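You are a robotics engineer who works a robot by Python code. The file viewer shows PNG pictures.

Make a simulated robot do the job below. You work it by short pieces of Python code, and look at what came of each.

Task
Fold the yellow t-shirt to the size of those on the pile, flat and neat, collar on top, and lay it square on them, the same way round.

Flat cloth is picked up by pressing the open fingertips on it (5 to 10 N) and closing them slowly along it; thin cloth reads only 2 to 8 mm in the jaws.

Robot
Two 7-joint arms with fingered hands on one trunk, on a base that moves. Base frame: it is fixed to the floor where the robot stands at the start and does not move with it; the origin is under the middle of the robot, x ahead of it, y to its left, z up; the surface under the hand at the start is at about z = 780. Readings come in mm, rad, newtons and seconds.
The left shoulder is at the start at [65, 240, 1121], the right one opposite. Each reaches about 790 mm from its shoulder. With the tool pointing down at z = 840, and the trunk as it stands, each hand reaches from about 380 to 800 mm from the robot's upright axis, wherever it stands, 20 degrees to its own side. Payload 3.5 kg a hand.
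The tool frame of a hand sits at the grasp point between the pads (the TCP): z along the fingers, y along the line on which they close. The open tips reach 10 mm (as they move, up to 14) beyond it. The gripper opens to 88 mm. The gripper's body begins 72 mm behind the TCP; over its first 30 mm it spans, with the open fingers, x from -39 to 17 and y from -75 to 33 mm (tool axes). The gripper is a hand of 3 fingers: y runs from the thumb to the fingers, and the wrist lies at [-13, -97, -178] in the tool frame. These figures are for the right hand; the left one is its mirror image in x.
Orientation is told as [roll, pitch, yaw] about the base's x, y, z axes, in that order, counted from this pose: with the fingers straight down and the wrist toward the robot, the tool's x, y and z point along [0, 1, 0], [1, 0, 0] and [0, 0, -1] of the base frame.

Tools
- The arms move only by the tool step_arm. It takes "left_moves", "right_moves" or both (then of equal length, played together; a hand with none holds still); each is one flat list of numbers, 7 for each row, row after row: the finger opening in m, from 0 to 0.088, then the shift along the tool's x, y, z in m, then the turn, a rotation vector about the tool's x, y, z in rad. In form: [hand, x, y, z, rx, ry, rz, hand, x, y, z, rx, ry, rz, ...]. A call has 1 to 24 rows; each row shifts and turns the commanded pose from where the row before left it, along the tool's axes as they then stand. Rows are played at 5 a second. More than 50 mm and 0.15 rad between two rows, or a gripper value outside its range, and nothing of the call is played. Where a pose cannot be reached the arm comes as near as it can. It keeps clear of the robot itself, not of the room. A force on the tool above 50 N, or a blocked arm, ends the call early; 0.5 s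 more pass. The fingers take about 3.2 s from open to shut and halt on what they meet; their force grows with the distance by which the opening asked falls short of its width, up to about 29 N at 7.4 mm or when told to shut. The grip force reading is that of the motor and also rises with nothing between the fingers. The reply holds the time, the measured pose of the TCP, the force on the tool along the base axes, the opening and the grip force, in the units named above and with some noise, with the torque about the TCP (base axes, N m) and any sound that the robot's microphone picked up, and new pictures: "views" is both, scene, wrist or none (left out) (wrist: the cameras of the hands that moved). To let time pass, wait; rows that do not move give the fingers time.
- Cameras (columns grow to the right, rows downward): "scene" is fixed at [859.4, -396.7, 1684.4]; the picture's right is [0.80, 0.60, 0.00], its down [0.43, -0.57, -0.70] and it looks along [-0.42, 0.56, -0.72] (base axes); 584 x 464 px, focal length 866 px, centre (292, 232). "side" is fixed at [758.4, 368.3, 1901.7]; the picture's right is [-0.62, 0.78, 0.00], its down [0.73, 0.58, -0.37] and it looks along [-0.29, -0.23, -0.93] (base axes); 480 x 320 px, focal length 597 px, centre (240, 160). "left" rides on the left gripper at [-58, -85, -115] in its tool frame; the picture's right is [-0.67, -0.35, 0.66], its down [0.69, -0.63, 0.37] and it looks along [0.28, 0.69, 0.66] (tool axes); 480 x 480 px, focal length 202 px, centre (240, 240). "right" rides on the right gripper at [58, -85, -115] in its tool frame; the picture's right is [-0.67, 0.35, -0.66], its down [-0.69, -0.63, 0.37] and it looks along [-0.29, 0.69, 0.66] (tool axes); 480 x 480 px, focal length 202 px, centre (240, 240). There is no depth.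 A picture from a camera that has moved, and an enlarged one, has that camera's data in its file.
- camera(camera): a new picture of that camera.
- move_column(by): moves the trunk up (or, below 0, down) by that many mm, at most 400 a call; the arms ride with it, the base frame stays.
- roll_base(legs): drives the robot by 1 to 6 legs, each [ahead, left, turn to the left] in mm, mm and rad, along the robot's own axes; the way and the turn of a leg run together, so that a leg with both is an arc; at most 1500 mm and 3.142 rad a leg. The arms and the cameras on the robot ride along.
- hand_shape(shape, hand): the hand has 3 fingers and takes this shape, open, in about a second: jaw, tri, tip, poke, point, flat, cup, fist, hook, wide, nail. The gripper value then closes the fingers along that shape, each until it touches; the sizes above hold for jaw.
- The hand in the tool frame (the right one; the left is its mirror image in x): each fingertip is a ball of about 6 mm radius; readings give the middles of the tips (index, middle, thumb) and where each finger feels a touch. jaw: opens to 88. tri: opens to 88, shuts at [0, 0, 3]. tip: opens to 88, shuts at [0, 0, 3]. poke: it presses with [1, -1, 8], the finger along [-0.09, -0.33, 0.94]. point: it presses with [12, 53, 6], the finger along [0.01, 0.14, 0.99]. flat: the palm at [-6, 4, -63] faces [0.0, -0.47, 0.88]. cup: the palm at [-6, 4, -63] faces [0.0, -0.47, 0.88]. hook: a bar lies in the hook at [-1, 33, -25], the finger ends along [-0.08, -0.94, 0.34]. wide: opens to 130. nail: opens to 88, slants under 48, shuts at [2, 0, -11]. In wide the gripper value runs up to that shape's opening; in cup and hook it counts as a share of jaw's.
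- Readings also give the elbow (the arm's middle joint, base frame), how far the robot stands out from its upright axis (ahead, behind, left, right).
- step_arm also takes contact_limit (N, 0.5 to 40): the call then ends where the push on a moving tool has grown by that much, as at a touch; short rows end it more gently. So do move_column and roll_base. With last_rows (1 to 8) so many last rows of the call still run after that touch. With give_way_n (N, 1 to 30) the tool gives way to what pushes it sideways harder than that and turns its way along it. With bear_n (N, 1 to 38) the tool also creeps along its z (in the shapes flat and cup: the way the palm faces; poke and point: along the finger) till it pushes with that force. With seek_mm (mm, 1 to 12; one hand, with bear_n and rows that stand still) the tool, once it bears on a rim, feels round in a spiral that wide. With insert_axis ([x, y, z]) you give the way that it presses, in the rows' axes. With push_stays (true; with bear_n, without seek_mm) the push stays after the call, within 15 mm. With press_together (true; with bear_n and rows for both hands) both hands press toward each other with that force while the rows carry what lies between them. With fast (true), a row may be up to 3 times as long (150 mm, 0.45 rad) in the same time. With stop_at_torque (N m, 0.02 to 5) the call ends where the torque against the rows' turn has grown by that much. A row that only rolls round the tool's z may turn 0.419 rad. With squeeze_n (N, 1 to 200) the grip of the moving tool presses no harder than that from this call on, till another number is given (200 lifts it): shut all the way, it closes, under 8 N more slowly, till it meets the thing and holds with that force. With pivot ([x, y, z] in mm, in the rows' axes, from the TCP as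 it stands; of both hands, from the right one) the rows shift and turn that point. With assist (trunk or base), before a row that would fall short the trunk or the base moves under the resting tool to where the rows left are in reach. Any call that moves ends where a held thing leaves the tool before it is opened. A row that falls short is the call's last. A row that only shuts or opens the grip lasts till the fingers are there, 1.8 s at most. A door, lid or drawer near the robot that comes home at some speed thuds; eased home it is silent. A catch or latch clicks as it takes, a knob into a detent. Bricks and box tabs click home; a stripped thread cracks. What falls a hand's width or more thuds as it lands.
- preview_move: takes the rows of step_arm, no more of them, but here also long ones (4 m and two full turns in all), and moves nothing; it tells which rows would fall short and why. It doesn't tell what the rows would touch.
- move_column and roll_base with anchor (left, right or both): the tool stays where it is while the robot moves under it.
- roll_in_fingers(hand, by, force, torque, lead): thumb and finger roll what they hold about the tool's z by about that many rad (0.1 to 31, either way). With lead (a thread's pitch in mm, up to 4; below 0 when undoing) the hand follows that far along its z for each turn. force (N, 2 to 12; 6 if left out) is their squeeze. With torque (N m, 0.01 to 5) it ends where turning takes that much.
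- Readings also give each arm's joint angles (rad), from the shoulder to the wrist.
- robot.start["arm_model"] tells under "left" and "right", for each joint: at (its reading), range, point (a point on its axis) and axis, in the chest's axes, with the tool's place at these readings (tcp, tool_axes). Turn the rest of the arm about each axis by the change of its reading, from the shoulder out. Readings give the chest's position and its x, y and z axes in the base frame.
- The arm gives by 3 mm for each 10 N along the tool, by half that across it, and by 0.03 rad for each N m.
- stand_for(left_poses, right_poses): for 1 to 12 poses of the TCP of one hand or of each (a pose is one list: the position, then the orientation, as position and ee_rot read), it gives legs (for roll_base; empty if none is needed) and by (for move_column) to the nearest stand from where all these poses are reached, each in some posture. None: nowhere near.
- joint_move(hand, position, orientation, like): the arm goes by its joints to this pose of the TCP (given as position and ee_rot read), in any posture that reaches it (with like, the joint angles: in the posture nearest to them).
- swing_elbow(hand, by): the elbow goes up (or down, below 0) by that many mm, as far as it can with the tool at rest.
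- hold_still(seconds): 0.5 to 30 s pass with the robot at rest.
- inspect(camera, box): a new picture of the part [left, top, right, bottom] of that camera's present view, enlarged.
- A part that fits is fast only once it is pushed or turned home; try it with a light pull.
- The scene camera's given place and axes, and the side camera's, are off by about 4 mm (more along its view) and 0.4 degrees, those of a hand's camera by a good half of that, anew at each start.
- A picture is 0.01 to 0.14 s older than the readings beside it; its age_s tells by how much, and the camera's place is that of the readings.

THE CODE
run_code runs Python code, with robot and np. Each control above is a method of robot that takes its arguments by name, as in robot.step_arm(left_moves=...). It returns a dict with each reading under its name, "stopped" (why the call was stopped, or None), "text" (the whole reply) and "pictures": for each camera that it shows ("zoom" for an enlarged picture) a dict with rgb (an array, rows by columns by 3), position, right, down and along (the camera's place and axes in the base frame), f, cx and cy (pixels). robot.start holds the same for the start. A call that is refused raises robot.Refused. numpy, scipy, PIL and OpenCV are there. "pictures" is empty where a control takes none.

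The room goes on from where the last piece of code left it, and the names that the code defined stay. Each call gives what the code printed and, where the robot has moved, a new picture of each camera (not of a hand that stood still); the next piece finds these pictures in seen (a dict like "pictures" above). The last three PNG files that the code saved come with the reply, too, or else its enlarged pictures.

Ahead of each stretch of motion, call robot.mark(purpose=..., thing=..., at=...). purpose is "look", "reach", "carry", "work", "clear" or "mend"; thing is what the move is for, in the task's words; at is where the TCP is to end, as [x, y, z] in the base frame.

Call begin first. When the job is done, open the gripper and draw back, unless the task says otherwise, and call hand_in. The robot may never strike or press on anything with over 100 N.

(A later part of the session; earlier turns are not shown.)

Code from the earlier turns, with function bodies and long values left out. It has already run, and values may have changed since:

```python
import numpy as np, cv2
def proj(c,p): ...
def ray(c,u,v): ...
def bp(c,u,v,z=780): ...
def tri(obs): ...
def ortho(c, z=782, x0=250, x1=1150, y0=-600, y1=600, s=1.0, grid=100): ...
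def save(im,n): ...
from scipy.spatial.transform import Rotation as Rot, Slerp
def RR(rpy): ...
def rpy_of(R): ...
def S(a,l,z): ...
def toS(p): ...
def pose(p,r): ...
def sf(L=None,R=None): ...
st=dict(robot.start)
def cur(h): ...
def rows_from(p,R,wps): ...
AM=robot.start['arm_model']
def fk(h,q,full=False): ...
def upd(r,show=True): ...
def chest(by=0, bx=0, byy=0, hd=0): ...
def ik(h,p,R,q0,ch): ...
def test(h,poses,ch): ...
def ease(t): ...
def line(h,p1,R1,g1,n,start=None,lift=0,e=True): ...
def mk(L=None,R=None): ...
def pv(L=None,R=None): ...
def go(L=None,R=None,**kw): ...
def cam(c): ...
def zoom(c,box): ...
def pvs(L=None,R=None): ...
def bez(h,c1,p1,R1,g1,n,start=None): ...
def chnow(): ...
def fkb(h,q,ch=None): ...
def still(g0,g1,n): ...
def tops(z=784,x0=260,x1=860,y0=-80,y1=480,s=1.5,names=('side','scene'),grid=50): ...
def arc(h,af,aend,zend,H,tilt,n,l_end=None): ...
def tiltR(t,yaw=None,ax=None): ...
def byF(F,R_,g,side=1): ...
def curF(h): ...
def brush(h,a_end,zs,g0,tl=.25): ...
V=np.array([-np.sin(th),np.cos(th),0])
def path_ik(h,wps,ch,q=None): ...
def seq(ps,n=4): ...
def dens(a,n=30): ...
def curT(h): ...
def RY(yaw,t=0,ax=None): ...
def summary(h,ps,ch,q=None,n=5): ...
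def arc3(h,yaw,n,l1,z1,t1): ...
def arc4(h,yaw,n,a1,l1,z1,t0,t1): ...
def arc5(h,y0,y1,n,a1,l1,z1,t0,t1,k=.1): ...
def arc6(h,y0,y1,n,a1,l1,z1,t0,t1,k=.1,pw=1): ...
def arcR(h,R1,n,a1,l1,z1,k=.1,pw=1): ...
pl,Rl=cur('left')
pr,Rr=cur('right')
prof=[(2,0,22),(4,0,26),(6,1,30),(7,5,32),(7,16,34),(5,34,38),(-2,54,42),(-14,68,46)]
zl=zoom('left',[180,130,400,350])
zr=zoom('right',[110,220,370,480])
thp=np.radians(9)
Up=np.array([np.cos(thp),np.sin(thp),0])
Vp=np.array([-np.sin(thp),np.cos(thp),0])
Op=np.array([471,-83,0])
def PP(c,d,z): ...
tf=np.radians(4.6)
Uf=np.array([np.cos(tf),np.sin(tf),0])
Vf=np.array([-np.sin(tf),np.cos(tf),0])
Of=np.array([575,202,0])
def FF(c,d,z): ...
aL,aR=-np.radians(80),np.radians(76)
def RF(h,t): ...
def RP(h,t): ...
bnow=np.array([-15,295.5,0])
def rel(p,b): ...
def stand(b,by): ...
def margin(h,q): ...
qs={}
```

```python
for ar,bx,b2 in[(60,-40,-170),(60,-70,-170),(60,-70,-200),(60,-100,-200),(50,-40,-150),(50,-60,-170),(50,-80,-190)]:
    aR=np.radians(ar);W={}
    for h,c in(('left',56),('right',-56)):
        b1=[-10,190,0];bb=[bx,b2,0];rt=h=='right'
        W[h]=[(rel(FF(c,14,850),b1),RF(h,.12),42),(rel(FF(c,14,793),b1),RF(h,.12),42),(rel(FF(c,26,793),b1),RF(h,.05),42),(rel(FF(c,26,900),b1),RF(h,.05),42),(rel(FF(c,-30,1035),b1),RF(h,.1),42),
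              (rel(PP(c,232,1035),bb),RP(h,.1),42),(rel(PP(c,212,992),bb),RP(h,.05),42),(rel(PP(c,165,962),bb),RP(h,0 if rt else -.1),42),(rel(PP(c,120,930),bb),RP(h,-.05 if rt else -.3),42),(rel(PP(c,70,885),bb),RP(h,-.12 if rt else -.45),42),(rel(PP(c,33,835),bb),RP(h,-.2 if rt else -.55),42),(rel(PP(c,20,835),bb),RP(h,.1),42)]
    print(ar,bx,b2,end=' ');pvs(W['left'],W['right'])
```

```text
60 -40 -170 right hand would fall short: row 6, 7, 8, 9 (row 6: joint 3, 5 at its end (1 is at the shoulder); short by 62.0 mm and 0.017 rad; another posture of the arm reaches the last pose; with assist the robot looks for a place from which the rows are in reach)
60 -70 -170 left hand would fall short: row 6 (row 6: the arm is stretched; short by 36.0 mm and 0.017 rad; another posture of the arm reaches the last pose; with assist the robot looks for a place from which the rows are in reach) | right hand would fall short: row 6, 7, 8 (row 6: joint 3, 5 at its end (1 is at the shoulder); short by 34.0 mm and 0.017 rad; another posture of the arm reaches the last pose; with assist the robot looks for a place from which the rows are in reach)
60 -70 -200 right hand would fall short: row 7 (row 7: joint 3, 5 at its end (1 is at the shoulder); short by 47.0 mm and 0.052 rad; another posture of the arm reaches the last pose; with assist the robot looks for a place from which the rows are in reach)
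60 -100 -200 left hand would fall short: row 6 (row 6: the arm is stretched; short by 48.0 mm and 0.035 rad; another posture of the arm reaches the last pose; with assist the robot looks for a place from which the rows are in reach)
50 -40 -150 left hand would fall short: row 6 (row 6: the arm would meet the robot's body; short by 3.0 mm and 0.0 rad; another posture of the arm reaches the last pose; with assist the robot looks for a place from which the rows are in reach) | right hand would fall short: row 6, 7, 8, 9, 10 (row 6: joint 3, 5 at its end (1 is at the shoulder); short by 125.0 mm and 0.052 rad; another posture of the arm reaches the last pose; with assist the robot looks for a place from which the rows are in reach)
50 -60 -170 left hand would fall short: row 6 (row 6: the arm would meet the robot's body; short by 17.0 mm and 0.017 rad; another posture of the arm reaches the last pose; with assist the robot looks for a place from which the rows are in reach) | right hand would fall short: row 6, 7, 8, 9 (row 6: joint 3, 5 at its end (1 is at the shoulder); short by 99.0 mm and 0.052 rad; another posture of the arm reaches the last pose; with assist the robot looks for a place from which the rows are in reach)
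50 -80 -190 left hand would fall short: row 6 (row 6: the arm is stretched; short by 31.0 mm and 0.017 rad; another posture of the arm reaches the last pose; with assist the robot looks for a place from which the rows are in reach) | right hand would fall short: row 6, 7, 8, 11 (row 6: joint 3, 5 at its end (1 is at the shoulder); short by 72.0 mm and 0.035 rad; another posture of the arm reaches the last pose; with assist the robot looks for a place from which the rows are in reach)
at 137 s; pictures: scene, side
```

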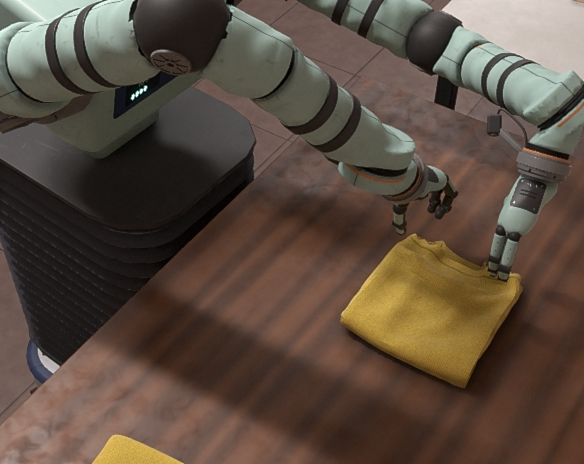

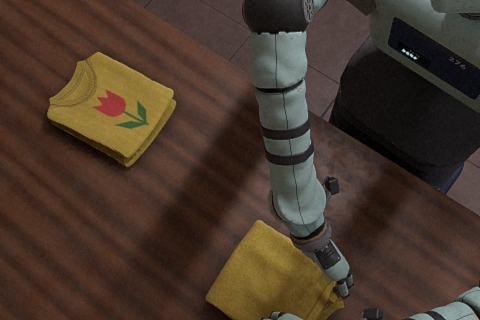

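```python
aR=np.radians(78)
def selfm(h,p,R_,q,ch,sgn,N=22):
    qq=q.copy();out=[]
    for k in range(N):
        a,T,pts,ax=fk(h,qq,True);J=np.vstack([np.cross(ax,a-pts).T/300,ax.T]);nv=np.linalg.svd(J)[2][-1]
        if k==0: nv*=np.sign(nv[2])*sgn
        elif nv@last<0: nv=-nv
        last=nv;qq,e,_=ik(h,p,R_,qq+.25*nv,ch);out.append((qq,e,fkb(h,qq,ch)[2][3]))
    return out
ch1=stand([-10,190,0],0)
for name,(p,R_),ch in(('now',cur('right'),chnow()),('pre',(FF(-56,14,862),RF('right',.12)),ch1)):
    q=ik('right',p,R_,np.array(st['right_joint angles']),ch)[0];print(name,np.round(q,2))
    for qq,e,el in selfm('right',p,R_,q,ch,1)[1::2]: print('   ',np.round(qq,2),round(e),np.round(el))
for bx,b2,by in[(-15,-140,0),(-15,-170,0),(-30,-170,40)]:
    print(bx,b2,by)
    for h,c,q0_ in(('left',56,qs['left']),('right',-56,np.array([1.4,.6,-.7,1.5,-1.7,1.5,0.]))):
        ps=[(FF(c,26,900+by)+[bx+10,b2-190,0],RF(h,0)),(PP(c,235,1040),RP(h,.0)),(PP(c,212,992),RP(h,-.05)),(PP(c,120,930),RP(h,-.3)),(PP(c,33,835),RP(h,-.6))]
        o=path_ik(h,seq(ps,3),stand([bx,b2,0],by),q0_)
        print('  ',h,max(x[0] for x in o),'margin',round(min(margin(h,x[1]) for x in o),2),o[2][1],o[-1][1])
```

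```text
now [ 2.45  0.43 -2.39  1.64 -2.4  -0.28 -1.49]
    [ 2.4   0.49 -2.31  1.64 -2.78 -0.24 -1.19] 0 [ 354.   94. 1227.]
    [ 2.39  0.49 -2.3   1.64 -2.84 -0.24 -1.14] 0 [ 355.   91. 1225.]
    [ 2.39  0.49 -2.3   1.64 -2.84 -0.24 -1.14] 0 [ 355.   91. 1225.]
    [ 2.39  0.49 -2.3   1.64 -2.84 -0.24 -1.14] 0 [ 355.   91. 1225.]
    [ 2.39  0.49 -2.3   1.64 -2.84 -0.24 -1.14] 0 [ 355.   91. 1225.]
    [ 2.39  0.49 -2.3   1.64 -2.84 -0.24 -1.14] 0 [ 355.   91. 1225.]
    [ 2.39  0.49 -2.3   1.64 -2.84 -0.24 -1.14] 0 [ 355.   91. 1225.]
    [ 2.39  0.49 -2.3   1.64 -2.84 -0.24 -1.14] 0 [ 355.   91. 1225.]
    [ 2.39  0.49 -2.3   1.64 -2.84 -0.24 -1.14] 0 [ 355.   91. 1225.]
    [ 2.39  0.49 -2.3   1.64 -2.84 -0.24 -1.14] 0 [ 355.   91. 1225.]
    [ 2.39  0.49 -2.3   1.64 -2.84 -0.24 -1.14] 0 [ 355.   91. 1225.]
pre [ 2.34  0.61 -2.38  1.62 -2.46 -0.49 -1.63]
    [ 2.26  0.69 -2.24  1.62 -2.84 -0.44 -1.36] 0 [ 371.  -80. 1201.]
    [ 2.26  0.69 -2.23  1.62 -2.84 -0.43 -1.35] 0 [ 371.  -80. 1201.]
    [ 2.26  0.69 -2.23  1.62 -2.84 -0.43 -1.35] 0 [ 371.  -80. 1201.]
    [ 2.26  0.69 -2.23  1.62 -2.84 -0.43 -1.35] 0 [ 371.  -80. 1201.]
    [ 2.26  0.69 -2.23  1.62 -2.84 -0.43 -1.35] 0 [ 371.  -80. 1201.]
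    [ 2.26  0.69 -2.23  1.62 -2.84 -0.43 -1.35] 0 [ 371.  -80. 1201.]
    [ 2.26  0.69 -2.23  1.62 -2.84 -0.43 -1.35] 0 [ 371.  -80. 1201.]
    [ 2.26  0.69 -2.23  1.62 -2.84 -0.43 -1.35] 0 [ 371.  -80. 1201.]
    [ 2.26  0.69 -2.23  1.62 -2.84 -0.43 -1.35] 0 [ 371.  -80. 1201.]
    [ 2.26  0.69 -2.23  1.62 -2.84 -0.43 -1.35] 0 [ 371.  -80. 1201.]
    [ 2.26  0.69 -2.23  1.62 -2.84 -0.43 -1.35] 0 [ 371.  -80. 1201.]
-15 -140 0
   left 0 margin 0.54 [ 1.93  0.14 -0.67  0.82  1.83 -1.67  0.28] [ 0.78  0.49 -0.29  1.68  1.81 -1.21 -0.35]
   right 0 margin 0.14 [ 1.27  1.   -0.21  1.83 -2.07  2.23  1.95] [ 1.49  0.41 -1.05  1.77 -2.72  2.17  2.38]
-15 -170 0
   left 0 margin 0.64 [ 1.87  0.24 -0.68  0.97  1.86 -1.72  0.34] [ 0.74  0.52 -0.23  1.68  1.88 -1.28 -0.38]
   right 0 margin 0.14 [ 1.31  0.93 -0.24  1.85 -2.12  2.22  2.02] [ 1.52  0.32 -1.06  1.67 -2.72  2.15  2.39]
-30 -170 40
   left 0 margin 0.56 [ 1.78  0.16 -0.67  0.79  1.79 -1.61  0.14] [ 0.73  0.45 -0.26  1.44  1.94 -1.25 -0.6 ]
   right 0 margin 0.13 [ 1.2   0.9  -0.33  1.77 -2.12  2.09  1.96] [ 1.4   0.27 -1.09  1.52 -2.73  2.02  2.33]
at 137 s; pictures: none, as the robot has not moved
```

```python
qn=np.array(st['right_joint angles'])
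for seed in([1.4,.6,-.8,1.55,-1.8,1.7,.7],[1.7,.6,-1.2,1.55,-2.1,1.6,.7],[1.2,.6,-.5,1.55,-1.6,1.7,.7]):
  for z in (880,):
    q1,e,a=ik('right',FF(-56,14,z),RF('right',.12),np.array(seed),ch1);print(np.round(q1,2),round(e,1),'elbow',np.round(fkb('right',q1,ch1)[2][3]))
    for t in np.linspace(0,1,9):
        p,T,pts=fkb('right',qn+(q1-qn)*t,ch1);print('    ',np.round(p),np.round(rpy_of(T),2),'cam',np.round(p+T@[58,-85,-115]),'wrist',np.round(pts[5]))
```

```text
[ 1.19  0.46 -0.52  1.62 -2.36  1.69  2.23] 0.0 elbow [ 356. -104.  915.]
     [503. 260. 864.] [ 0.01 -0.04  1.28] cam [423. 191. 976.] wrist [ 487.  156. 1038.]
     [476. 333. 864.] [ 0.48 -0.03  0.75] cam [411. 271. 990.] wrist [ 464.  195. 1013.]
     [468. 388. 887.] [0.93 0.26 0.28] cam [ 434.  318. 1020.] wrist [ 444.  225. 1005.]
     [485. 413. 915.] [ 1.27  0.76 -0.05] cam [ 479.  321. 1039.] wrist [ 433.  242. 1011.]
     [516. 406. 932.] [ 1.54  1.35 -0.32] cam [ 520.  286. 1029.] wrist [ 433.  246. 1025.]
     [545. 371. 930.] [-1.32  1.17  2.61] cam [531. 233. 997.] wrist [ 446.  233. 1041.]
     [555. 319. 911.] [-1.    0.57  2.33] cam [507. 184. 968.] wrist [ 468.  203. 1053.]
     [544. 264. 890.] [-0.57  0.09  1.96] cam [470. 150. 963.] wrist [ 495.  156. 1055.]
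     [518. 211. 880.] [ 0.03 -0.12  1.44] cam [451. 121. 986.] wrist [ 520.   93. 1045.]
[ 1.23  0.52 -0.6   1.62 -2.26  1.6   2.29] 0.0 elbow [ 360. -115.  929.]
     [503. 260. 864.] [ 0.01 -0.04  1.28] cam [423. 191. 976.] wrist [ 487.  156. 1038.]
     [478. 330. 866.] [ 0.49 -0.03  0.73] cam [414. 268. 992.] wrist [ 467.  192. 1014.]
     [474. 381. 888.] [0.93 0.28 0.27] cam [ 441.  312. 1022.] wrist [ 449.  218. 1006.]
     [492. 404. 914.] [ 1.27  0.78 -0.07] cam [ 488.  311. 1037.] wrist [ 440.  234. 1011.]
     [523. 395. 928.] [ 1.5   1.38 -0.37] cam [ 528.  275. 1024.] wrist [ 441.  236. 1023.]
     [550. 361. 923.] [-1.29  1.14  2.62] cam [536. 223. 991.] wrist [ 453.  224. 1037.]
     [558. 312. 905.] [-0.99  0.55  2.33] cam [510. 177. 962.] wrist [ 473.  196. 1048.]
     [544. 260. 886.] [-0.56  0.09  1.95] cam [471. 146. 960.] wrist [ 497.  152. 1051.]
     [518. 211. 880.] [ 0.03 -0.12  1.44] cam [451. 121. 986.] wrist [ 520.   93. 1045.]
[ 1.18  0.44 -0.5   1.62 -2.39  1.72  2.21] 0.0 elbow [354. -99. 911.]
     [503. 260. 864.] [ 0.01 -0.04  1.28] cam [423. 191. 976.] wrist [ 487.  156. 1038.]
     [475. 334. 864.] [ 0.48 -0.03  0.75] cam [410. 272. 990.] wrist [ 463.  197. 1013.]
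     [466. 390. 886.] [0.92 0.26 0.29] cam [ 432.  321. 1020.] wrist [ 443.  227. 1005.]
     [482. 417. 916.] [ 1.27  0.75 -0.05] cam [ 476.  324. 1039.] wrist [ 431.  245. 1011.]
     [513. 410. 934.] [ 1.55  1.34 -0.3 ] cam [ 517.  290. 1031.] wrist [ 431.  249. 1026.]
     [543. 374. 932.] [-1.33  1.18  2.6 ] cam [ 529.  236. 1000.] wrist [ 444.  236. 1043.]
     [555. 322. 913.] [-1.01  0.58  2.33] cam [506. 187. 970.] wrist [ 467.  206. 1055.]
     [544. 265. 892.] [-0.58  0.1   1.96] cam [470. 151. 964.] wrist [ 494.  158. 1056.]
     [518. 211. 880.] [ 0.03 -0.12  1.44] cam [451. 121. 986.] wrist [ 520.   93. 1045.]
at 137 s; pictures: none, as the robot has not moved
```

```python
robot.mark(purpose='reach',thing='folded yellow t-shirt (its folded end)',at=list(FF(-56,14,880)))
r=upd(robot.roll_base(legs=[[4,-150,0]],anchor='left'));print(r['robot x, y, heading'])
qn=np.array(st['right_joint angles'])
tp,tR=FF(-56,14,880),RF('right',.12)
q1,e,a=ik('right',tp,tR,np.array([1.3,.5,-.7,1.55,-2.2,1.6,2.3]),chnow());print(np.round(q1,2),e)
camL=cur('left')[0]+cur('left')[1]@[-58,-85,-115]
for t in np.linspace(0,1,9):
    p,T,pts=fkb('right',qn+(q1-qn)*t);print(np.round(p),round(np.linalg.norm(p-camL)),np.round(pts[3]))
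```

```text
stopped None t 140.5
left [624.3, 375.5, 862.0] [0.0, 0.0, -1.367] F [0.6, -0.4, 0.7] gap 44.9 grip 0.0 elbow [341.0, 531.0, 971.0]
right [504.2, 218.1, 861.2] [0.012, -0.037, 1.279] F [0.4, 1.1, -0.3] gap 44.5 grip 0.0 elbow [347.0, -41.0, 1239.0]
[-13.3, 145.0, -0.001]
[ 1.31  0.44 -0.68  1.54 -2.25  1.52  2.35] 8.675171691063379e-05
[502. 217. 864.] 261 [ 349.  -41. 1238.]
[479. 287. 867.] 207 [ 369.  -46. 1202.]
[475. 341. 888.] 157 [ 384.  -52. 1165.]
[493. 368. 914.] 116 [ 394.  -61. 1127.]
[523. 365. 928.] 100 [ 399.  -72. 1089.]
[548. 336. 924.] 123 [ 400.  -84. 1051.]
[556. 295. 905.] 168 [ 395.  -98. 1013.]
[543. 252. 886.] 216 [ 385. -113.  977.]
[518. 211. 880.] 257 [ 370. -129.  941.]
at 140 s; pictures: scene, right, side
```

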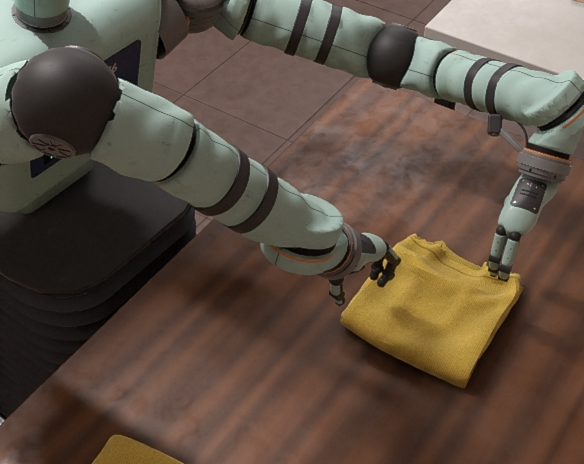

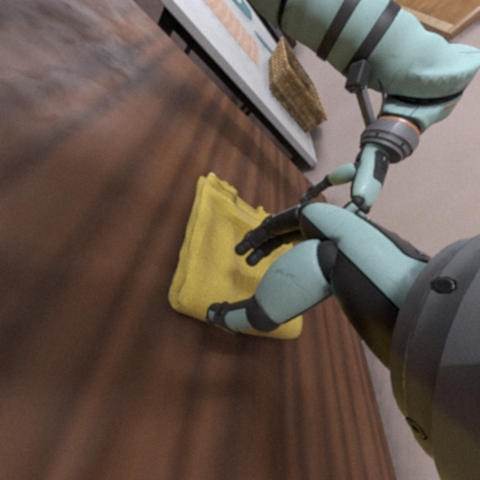

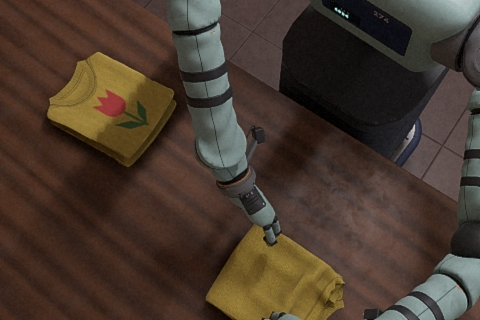

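```python
for qq,e,el in selfm('right',tp,tR,q1,chnow(),-1,7): print(np.round(qq,2),round(e),np.round(el))
cand=[x for x in selfm('right',tp,tR,q1,chnow(),-1,7) if x[1]<1]
q2=min(cand,key=lambda x:abs(x[2][2]-1010))[0]
print([(tuple(int(v) for v in fkb('right',qn+(q2-qn)*t)[0])) for t in np.linspace(0,1,9)])
zmin=min(fkb('right',qn+(q2-qn)*t)[0][2] for t in np.linspace(0,1,21));print(zmin)
if zmin>855:
    try:
        r=upd(robot.joint_move(hand='right',position=[float(x) for x in tp],orientation=[float(x) for x in rpy_of(tR)],like=[float(x) for x in q2]));print(st['right_joint angles'])
    except robot.Refused as ex: print('refused',ex)
```

```text
[ 1.37  0.51 -0.79  1.54 -2.11  1.4   2.42] 0 [ 377. -142.  963.]
[ 1.44  0.58 -0.92  1.54 -1.98  1.27  2.48] 0 [ 382. -152.  987.]
[ 1.52  0.63 -1.04  1.55 -1.84  1.15  2.52] 0 [ 386. -159. 1012.]
[ 1.61  0.68 -1.18  1.55 -1.7   1.02  2.55] 0 [ 389. -162. 1038.]
[ 1.7   0.71 -1.31  1.55 -1.55  0.91  2.55] 0 [ 390. -162. 1063.]
[ 1.79  0.72 -1.45  1.55 -1.4   0.8   2.54] 0 [ 390. -160. 1088.]
[ 1.88  0.73 -1.58  1.55 -1.24  0.7   2.5 ] 0 [ 389. -154. 1111.]
[(501, 216, 864), (490, 271, 873), (497, 312, 894), (522, 328, 913), (552, 320, 919), (571, 294, 908), (569, 262, 889), (547, 233, 876), (518, 211, 880)]
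864.3285055368108
stopped None t 144.0
left [624.4, 374.6, 862.4] [0.002, 0.002, -1.367] F [0.7, 0.5, 2.2] gap 44.9 grip 0.0 elbow [341.0, 532.0, 970.0]
right [517.5, 211.8, 880.2] [0.03, -0.115, 1.44] F [-0.5, 2.1, -0.4] gap 44.9 grip 0.1 elbow [385.0, -161.0, 1014.0]
[1.531, 0.641, -1.045, 1.566, -1.84, 1.148, 2.538]
at 144 s; pictures: scene, right, side
```

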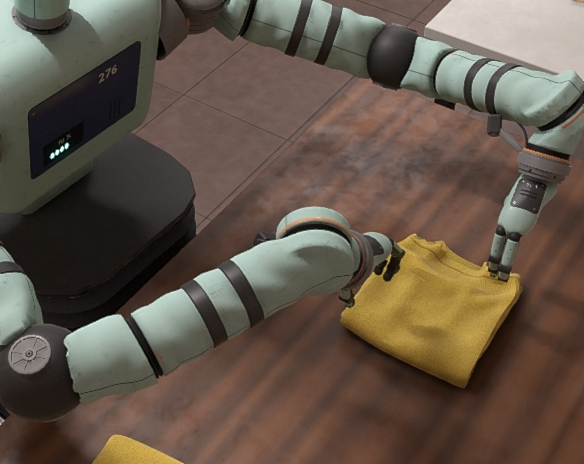

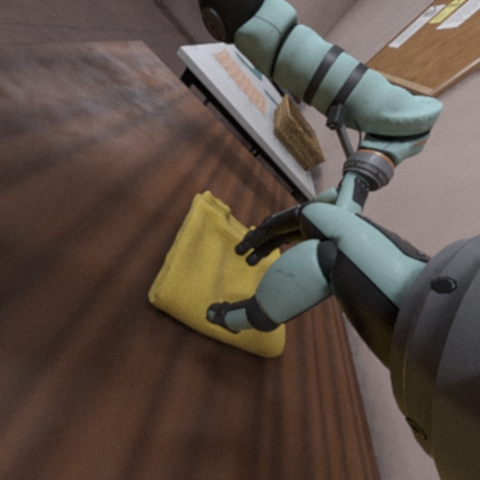

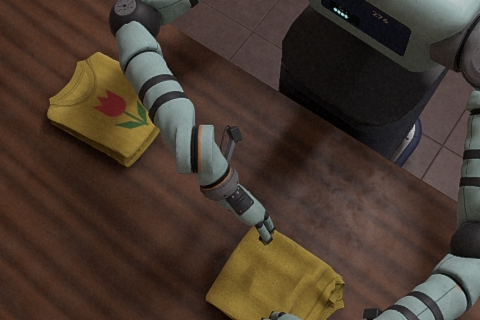

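```python
bnow=np.array([-13.3,145,0])
for bx,b2 in[(-15,-150),(-15,-180),(-40,-180)]:
    W={}
    for h,c in(('left',56),('right',-56)):
        bb=[bx,b2,0]
        W[h]=[(FF(c,12,850),RF(h,.12),42),(FF(c,12,793),RF(h,.12),42),(FF(c,26,793),RF(h,.05),42),(FF(c,26,900),RF(h,.05),42),(FF(c,-30,1035),RF(h,.05),42),
              (rel(PP(c,232,1035),bb),RP(h,.0),42),(rel(PP(c,212,992),bb),RP(h,-.05),42),(rel(PP(c,165,962),bb),RP(h,-.15),42),(rel(PP(c,120,930),bb),RP(h,-.3),42),(rel(PP(c,70,885),bb),RP(h,-.45),42),(rel(PP(c,33,835),bb),RP(h,-.6),42),(rel(PP(c,20,835),bb),RP(h,.1),42)]
    print(bx,b2,end=' ');pvs(W['left'],W['right'])
L=bez('left',FF(56,30,868),FF(56,12,836),RF('left',.12),42,10);R=line('right',FF(-56,12,836),RF('right',.12),42,10)
if pvs(L,R):
    robot.mark(purpose='reach',thing='folded yellow t-shirt (its folded end)',at=list(FF(56,12,795)))
    r=go(L,R);print([k for k in r if 'reach' in k],st['right_joint angles'])
    save(np.hstack([ortho(cam(c),z=797,x0=460,x1=690,y0=150,y1=290,s=3,grid=20) for c in ('left','right','side','scene')]),'a.png')
```

```text
-15 -150 every row is in reach
-15 -180 every row is in reach
-40 -180 every row is in reach
every row is in reach
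stopped None t 147.1
left [629.4, 218.8, 836.1] [0.023, 0.119, -1.316] F [0.7, -0.9, 0.5] gap 42.8 grip 0.0 elbow [376.0, 442.0, 966.0]
right [518.7, 209.4, 835.7] [0.021, -0.12, 1.443] F [1.2, 1.2, 0.2] gap 42.8 grip 0.1 elbow [379.0, -162.0, 988.0]
[] [1.45, 0.62, -1.072, 1.548, -1.869, 1.079, 2.51]
at 147 s; pictures: scene, right, left, side, a.png
```

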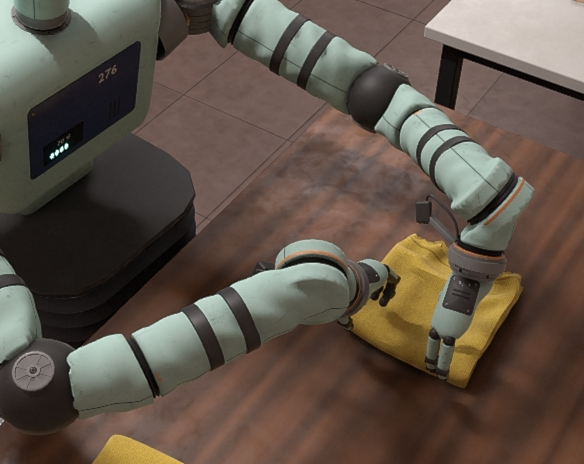

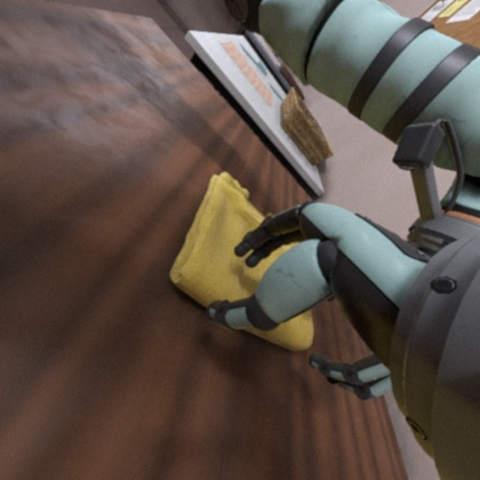

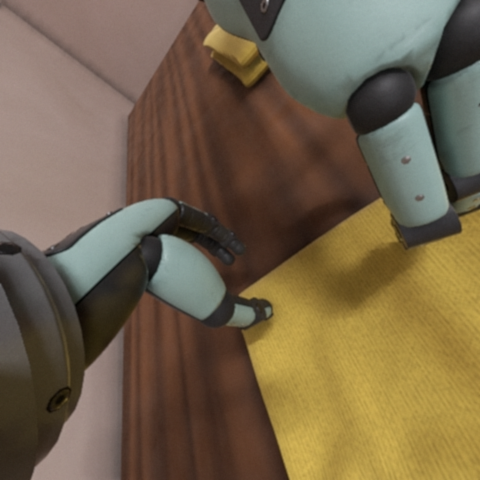

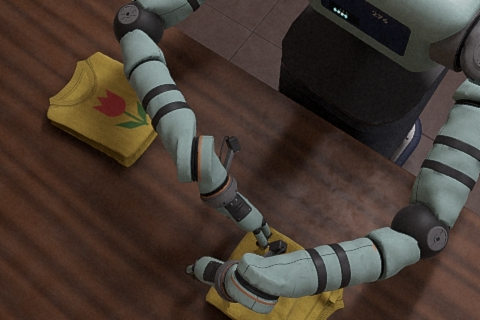

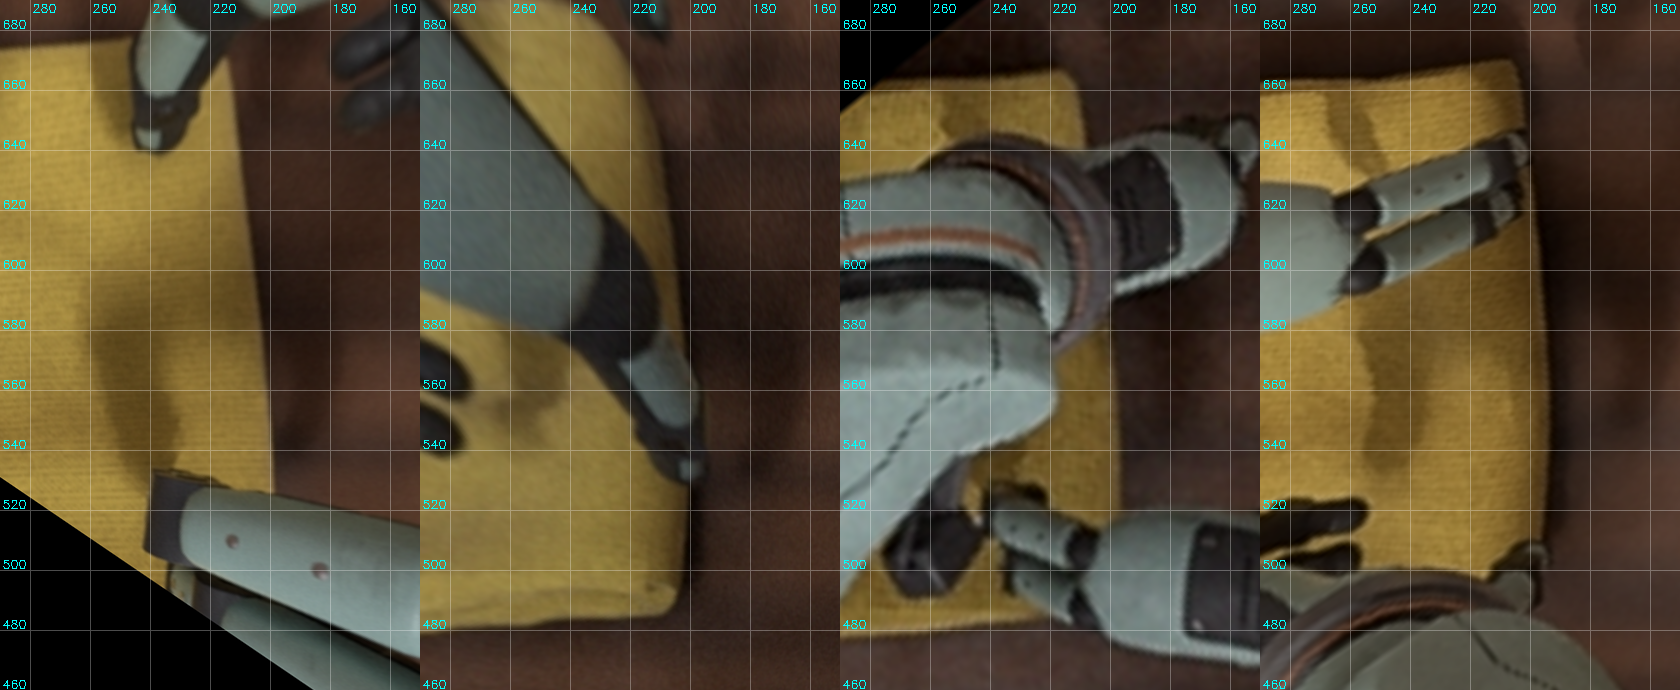

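```python
robot.mark(purpose='work',thing='folded yellow t-shirt (grip its folded end)',at=list(FF(56,29,794)))
go(line('left',FF(56,15,797),RF('left',.12),42,6,start=(*cur('left'),42)),line('right',FF(-56,15,797),RF('right',.12),42,6,start=(*cur('right'),42)))
def grip(h):
    p,R_=cur(h);side=-1 if h=='left' else 1
    tip=p+R_@np.array([0,side*27,3]);o=[(p,R_,42)]*5
    for i in range(1,14):
        g=42*(1-i/13);ge=max(g,13);t=np.arcsin(6.5/(ge+12))
        q,Q,_=byF(tip,RF(h,t),ge,side);o.append((q,Q,g))
    return o+[o[-1]]*3
r=go(grip('left'),grip('right'),bear_n=7,squeeze_n=15);print(st['left_fingertips'],st['right_fingertips'])
save(np.hstack([zoom('left',[170,170,410,410])['rgb'],zoom('right',[140,180,360,400])['rgb']]),'a.png')
save(cv2.resize(zoom('scene',[320,220,540,410])['rgb'],None,fx=1.8,fy=1.8),'b.png')
```

```text
stopped None t 148.8
left [629.8, 221.1, 796.8] [0.021, 0.117, -1.316] F [0.0, 0.1, 2.5] gap 42.8 grip 0.0 elbow [369.0, 439.0, 947.0]
right [518.2, 212.2, 797.0] [0.028, -0.117, 1.436] F [1.2, -0.6, 1.2] gap 42.8 grip 0.0 elbow [374.0, -156.0, 967.0]
stopped None t 153.1
left [625.8, 235.5, 792.7] [0.045, 0.258, -1.311] F [-1.1, -1.8, 6.9] gap 10.5 grip 15.2 elbow [373.0, 436.0, 956.0]
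right [520.4, 227.6, 792.3] [0.049, -0.26, 1.438] F [1.6, 0.8, 7.3] gap 14.6 grip 15.5 elbow [364.0, -154.0, 940.0]
[[-4.3, 8.7, 2.7], [10.5, 9.5, 2.0], [0.4, -7.2, 0.8]] [[4.5, 12.4, 2.7], [-7.8, 13.2, 2.0], [-0.1, -7.4, 0.5]]
at 153 s; pictures: scene, right, left, side, a.png, b.png
```

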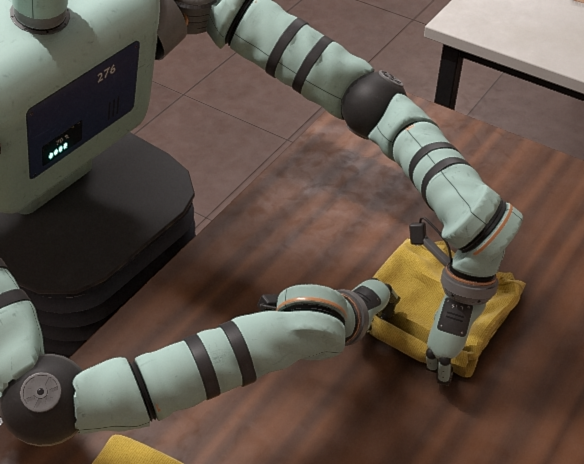

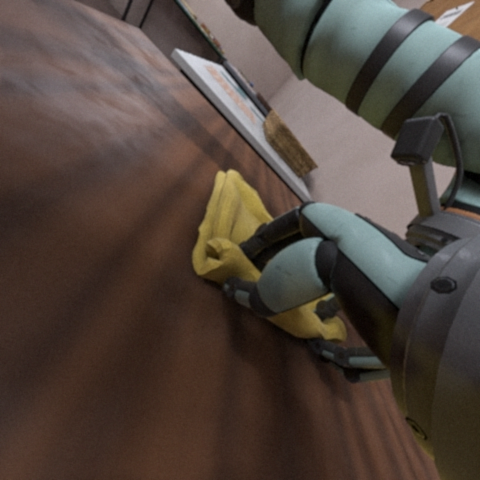

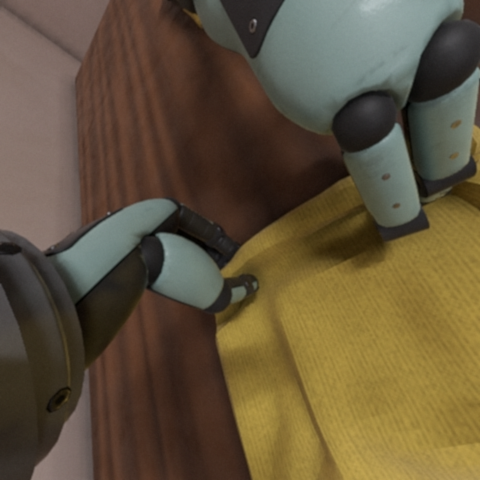

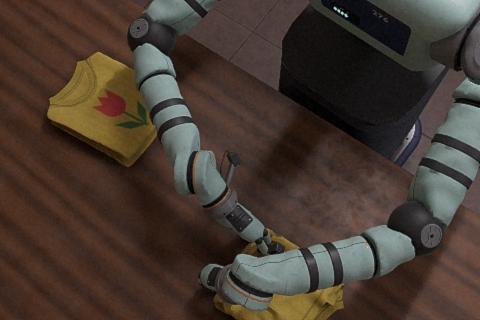

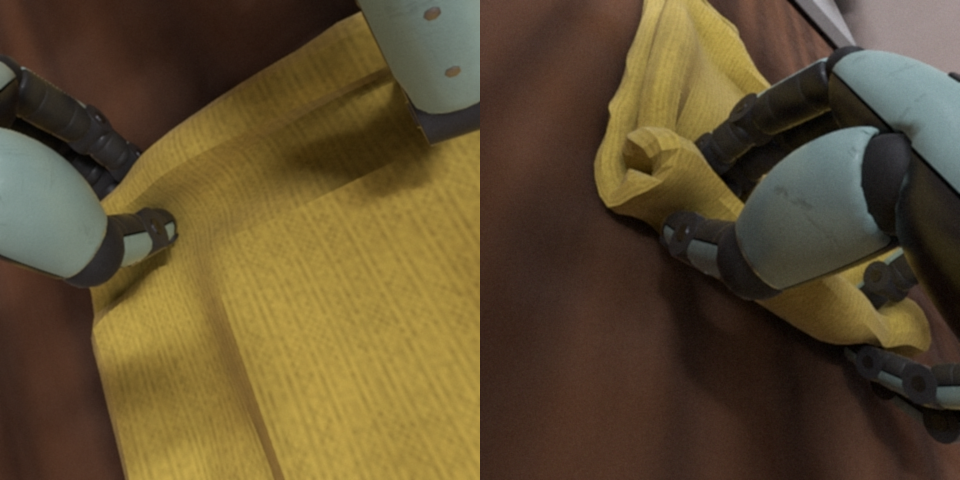

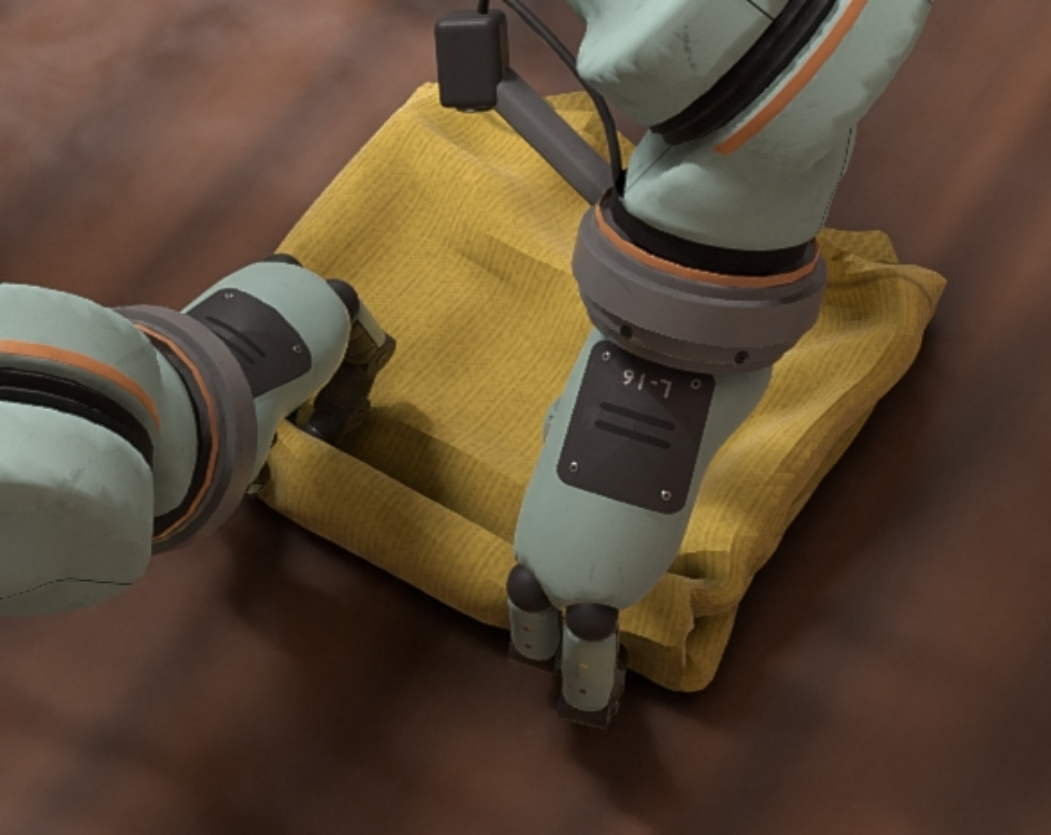

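```python
robot.mark(purpose='carry',thing='folded yellow t-shirt (onto the pile)',at=list(PP(56,33,835)))
def lift(h):
    p,R_=cur(h);return bez(h,p+Vf*40+[0,0,130],p+Vf*5+[0,0,243],RF(h,0),0,20,start=(p,R_,0))
L,R=lift('left'),lift('right')
if pvs(L,R):
    r=go(L,R);print([k for k in r if 'reach' in k],st['right_joint angles'],st['left_joint angles'])
    save(np.hstack([zoom('left',[180,170,460,450])['rgb'],zoom('right',[90,170,370,450])['rgb']]),'a.png')
    save(cv2.resize(zoom('scene',[340,100,584,400])['rgb'],None,fx=1.8,fy=1.8),'b.png')
```

```text
every row is in reach
stopped None t 157.6
left [625.8, 241.6, 1032.9] [-0.003, 0.002, -1.316] F [0.5, 1.0, 0.9] gap 9.2 grip 14.4 elbow [389.0, 457.0, 1073.0]
right [520.9, 233.7, 1030.9] [0.004, 0.002, 1.44] F [1.1, 1.0, -1.8] gap 9.5 grip 14.6 elbow [393.0, -109.0, 1125.0]
[] [1.92, 0.583, -1.037, 1.347, -1.756, 1.473, 2.484] [1.677, 0.675, -0.56, 1.063, 2.208, -1.969, 0.058]
at 158 s; pictures: scene, right, left, side, a.png, b.png
```

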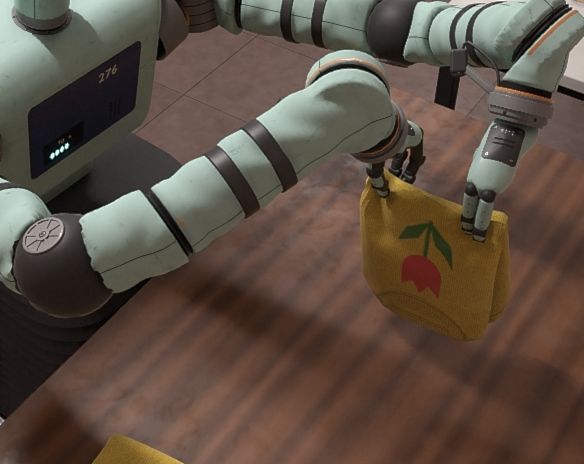

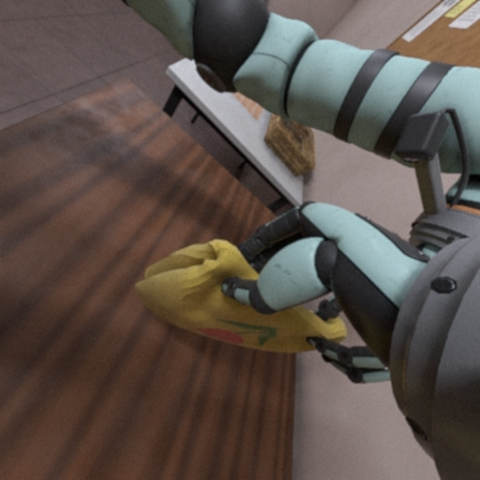

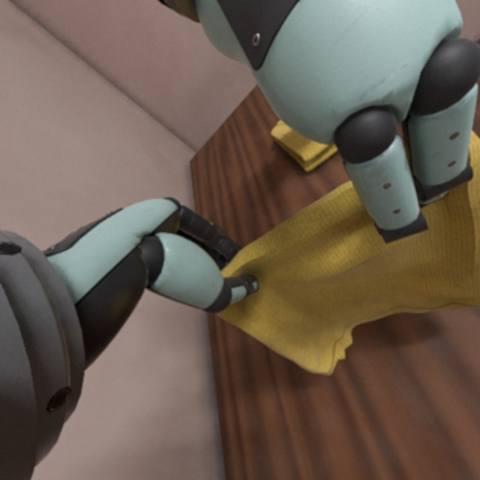

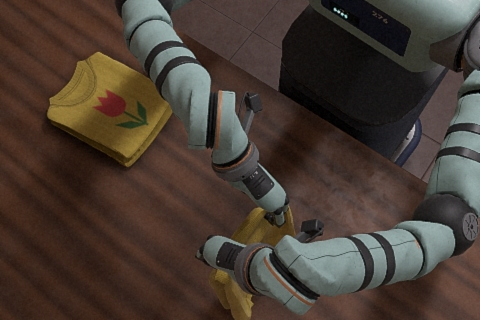

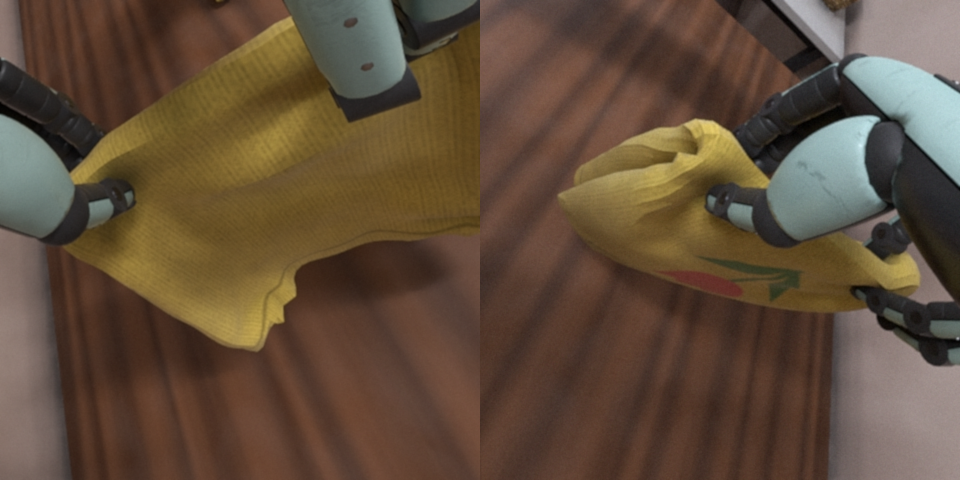

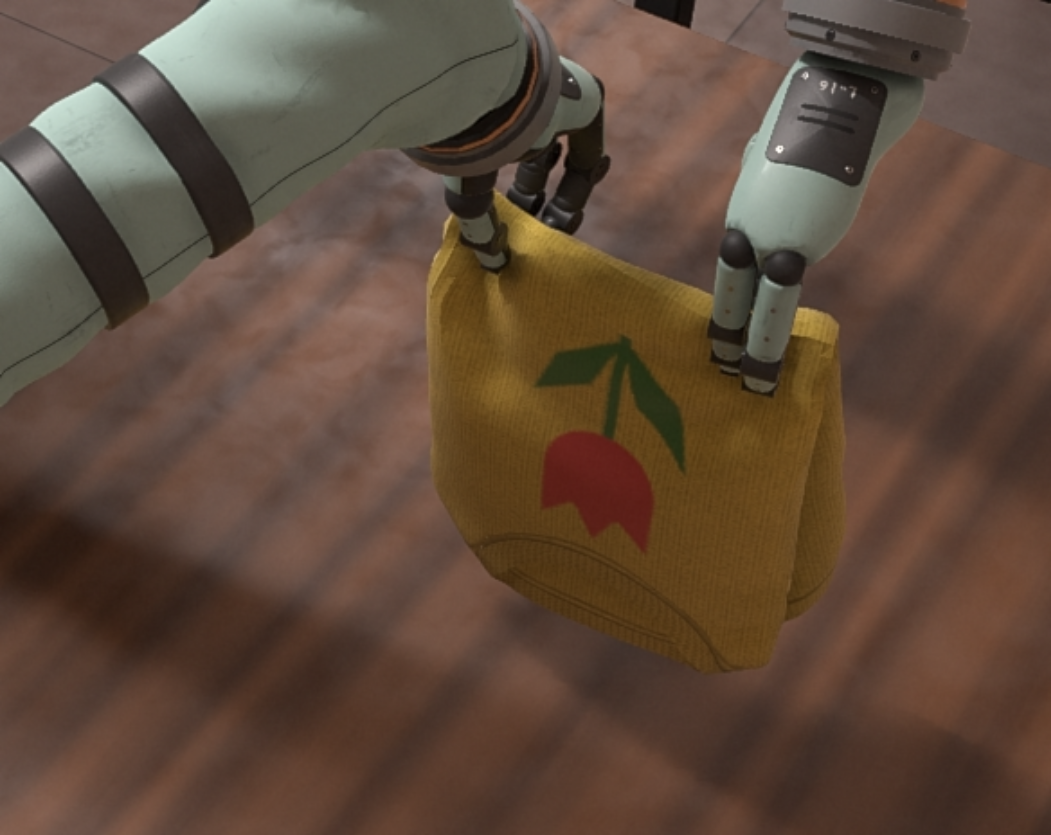

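```python
zc=zoom('scene',[340,100,584,400]);zr=zoom('right',[90,170,370,450]);zl=zoom('left',[180,170,460,450])
print('near shoulder',tri([(zc,437/1.8,490/1.8),(zr,79,196)]))
print('stem',tri([(zc,625/1.8,340/1.8),(zr,320,275)]))
print('near leaf',tri([(zc,536/1.8,386/1.8),(zr,222,259)]))
print('far hem corner',tri([(zc,810/1.8,612/1.8),(zl,255,349)]))
z2=zoom('side',[195,200,315,320]);z3=zoom('left',[280,290,390,400]);z4=zoom('scene',[355,260,520,360])
save(cv2.resize(z2['rgb'],None,fx=2,fy=2),'a.png');save(cv2.resize(z3['rgb'],None,fx=1.5,fy=1.5),'b.png');save(cv2.resize(z4['rgb'],None,fx=1.8,fy=1.8),'c.png')
```

```text
near shoulder (array([488.48590741, 259.79248904, 832.84383301]), [array([ 3.7, -1.7]), array([-4.4,  1.8])])
stem (array([ 585.1154484 ,  221.86515289, 1021.70964975]), [array([ 1.6, -2. ]), array([-2.5,  2.5])])
near leaf (array([552.3512423 , 218.97318459, 978.71284472]), [array([ 3.2, -2.8]), array([-4.6,  3.7])])
far hem corner (array([664.4246308 , 304.85745504, 828.28641696]), [array([ 8. , -1.5]), array([ 4.8, -7.2])])
at 159 s; pictures: a.png, b.png, c.png
```

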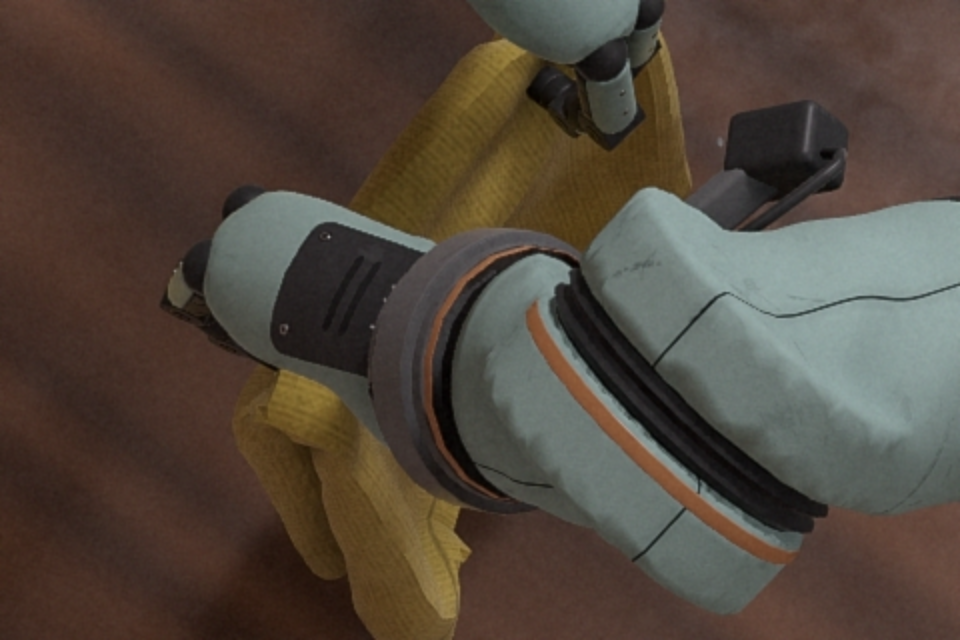

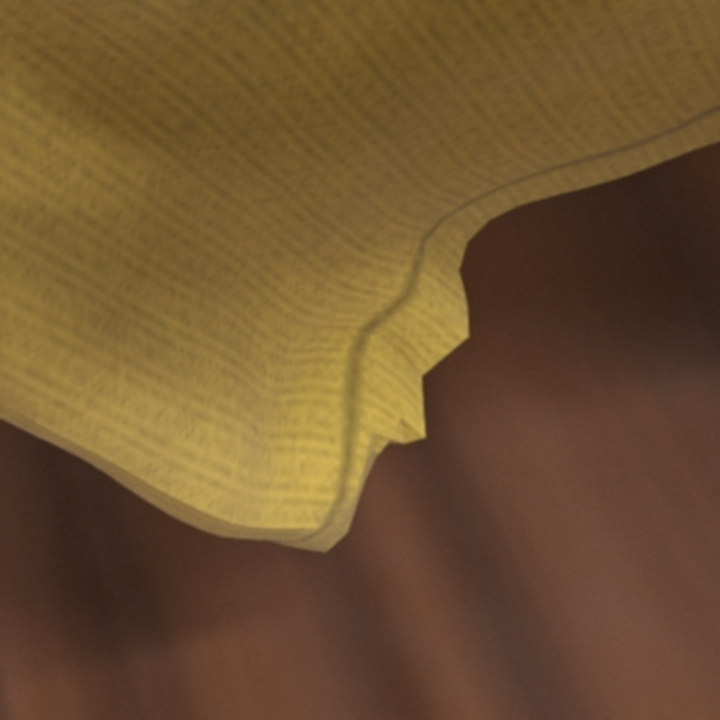

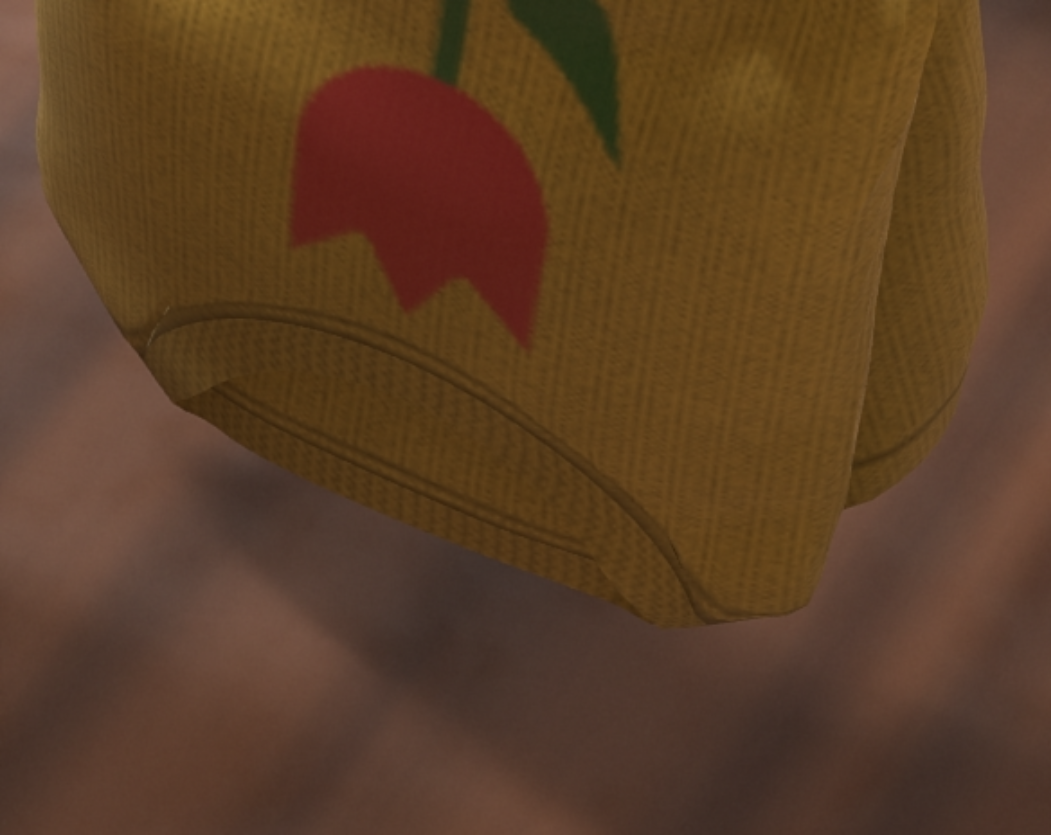

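```python
print('far shoulder',tri([(z2,335/2,578/2),(z4,808/1.8,605/1.8)]));print('far hem',tri([(z2,450/2,615/2),(z3,328/1.5,550/1.5)]))
cL,cR=49.6,-55.6;bb=np.array([-15,-185,0])
def carry(h,c):
    p,R_=cur(h);q=rel(PP(c,272,1048),bb);return bez(h,(p+q)/2*[1,1,0]+[0,30,1052],q,RP(h,-.05),0,18,start=(p,R_,0))
L,R=carry('left',cL),carry('right',cR)
if pvs(L,R):
    robot.mark(purpose='carry',thing='folded yellow t-shirt (onto the pile)',at=list(PP(cL,33,835)))
    r=go(L,R);print([k for k in r if 'reach' in k],st['right_joint angles'],st['left_joint angles'])
    r=upd(robot.roll_base(legs=[[-2,-330,0]]));print(r['robot x, y, heading'])
    def toP(p): d=np.r_[p[0],p[1],0]-Op;return np.round([d@Up,-d@Vp,p[2]],1)
    print(toP(cur('left')[0]),toP(cur('right')[0]))
    save(np.hstack([cv2.resize(zoom('left',[200,170,480,450])['rgb'],(720,720)),cv2.resize(zoom('right',[20,100,340,420])['rgb'],(720,720))]),'a.png')
    save(cv2.resize(zoom('side',[0,0,220,190])['rgb'],None,fx=2,fy=2),'b.png')
```

```text
far shoulder (array([657.64394918, 259.63164433, 829.46550494]), [array([-1.1,  2.1]), array([-4.2, -2.1])])
far hem (array([647.38838034, 304.84534726, 886.2690769 ]), [array([6.5, 4. ]), array([-10.7, -21. ])])
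every row is in reach
stopped None t 163.2
left [564.9, -16.5, 1048.1] [-0.005, -0.047, -1.239] F [0.6, 0.1, 0.6] gap 7.8 grip 14.4 elbow [386.0, 300.0, 1102.0]
right [460.0, -31.8, 1048.7] [-0.012, 0.049, 1.515] F [-0.7, 1.6, -0.4] gap 9.5 grip 15.0 elbow [282.0, -317.0, 1128.0]
[] [1.662, 1.356, -0.852, 1.834, -1.494, 1.689, 2.084] [1.918, 0.211, -0.71, 0.93, 1.862, -1.628, 0.319]
stopped None t 166.1
left [561.4, -347.4, 1047.9] [-0.005, -0.047, -1.243] F [0.1, 1.6, 1.2] gap 7.8 grip 15.0 elbow [385.0, -30.0, 1101.0]
right [457.1, -362.7, 1048.7] [-0.011, 0.049, 1.51] F [0.2, 0.5, 0.0] gap 9.5 grip 14.9 elbow [278.0, -648.0, 1128.0]
[-17.9, -181.6, -0.002]
[  47.9  275.3 1047.9] [ -57.5  274.1 1048.7]
at 167 s; pictures: scene, right, left, side, a.png, b.png
```

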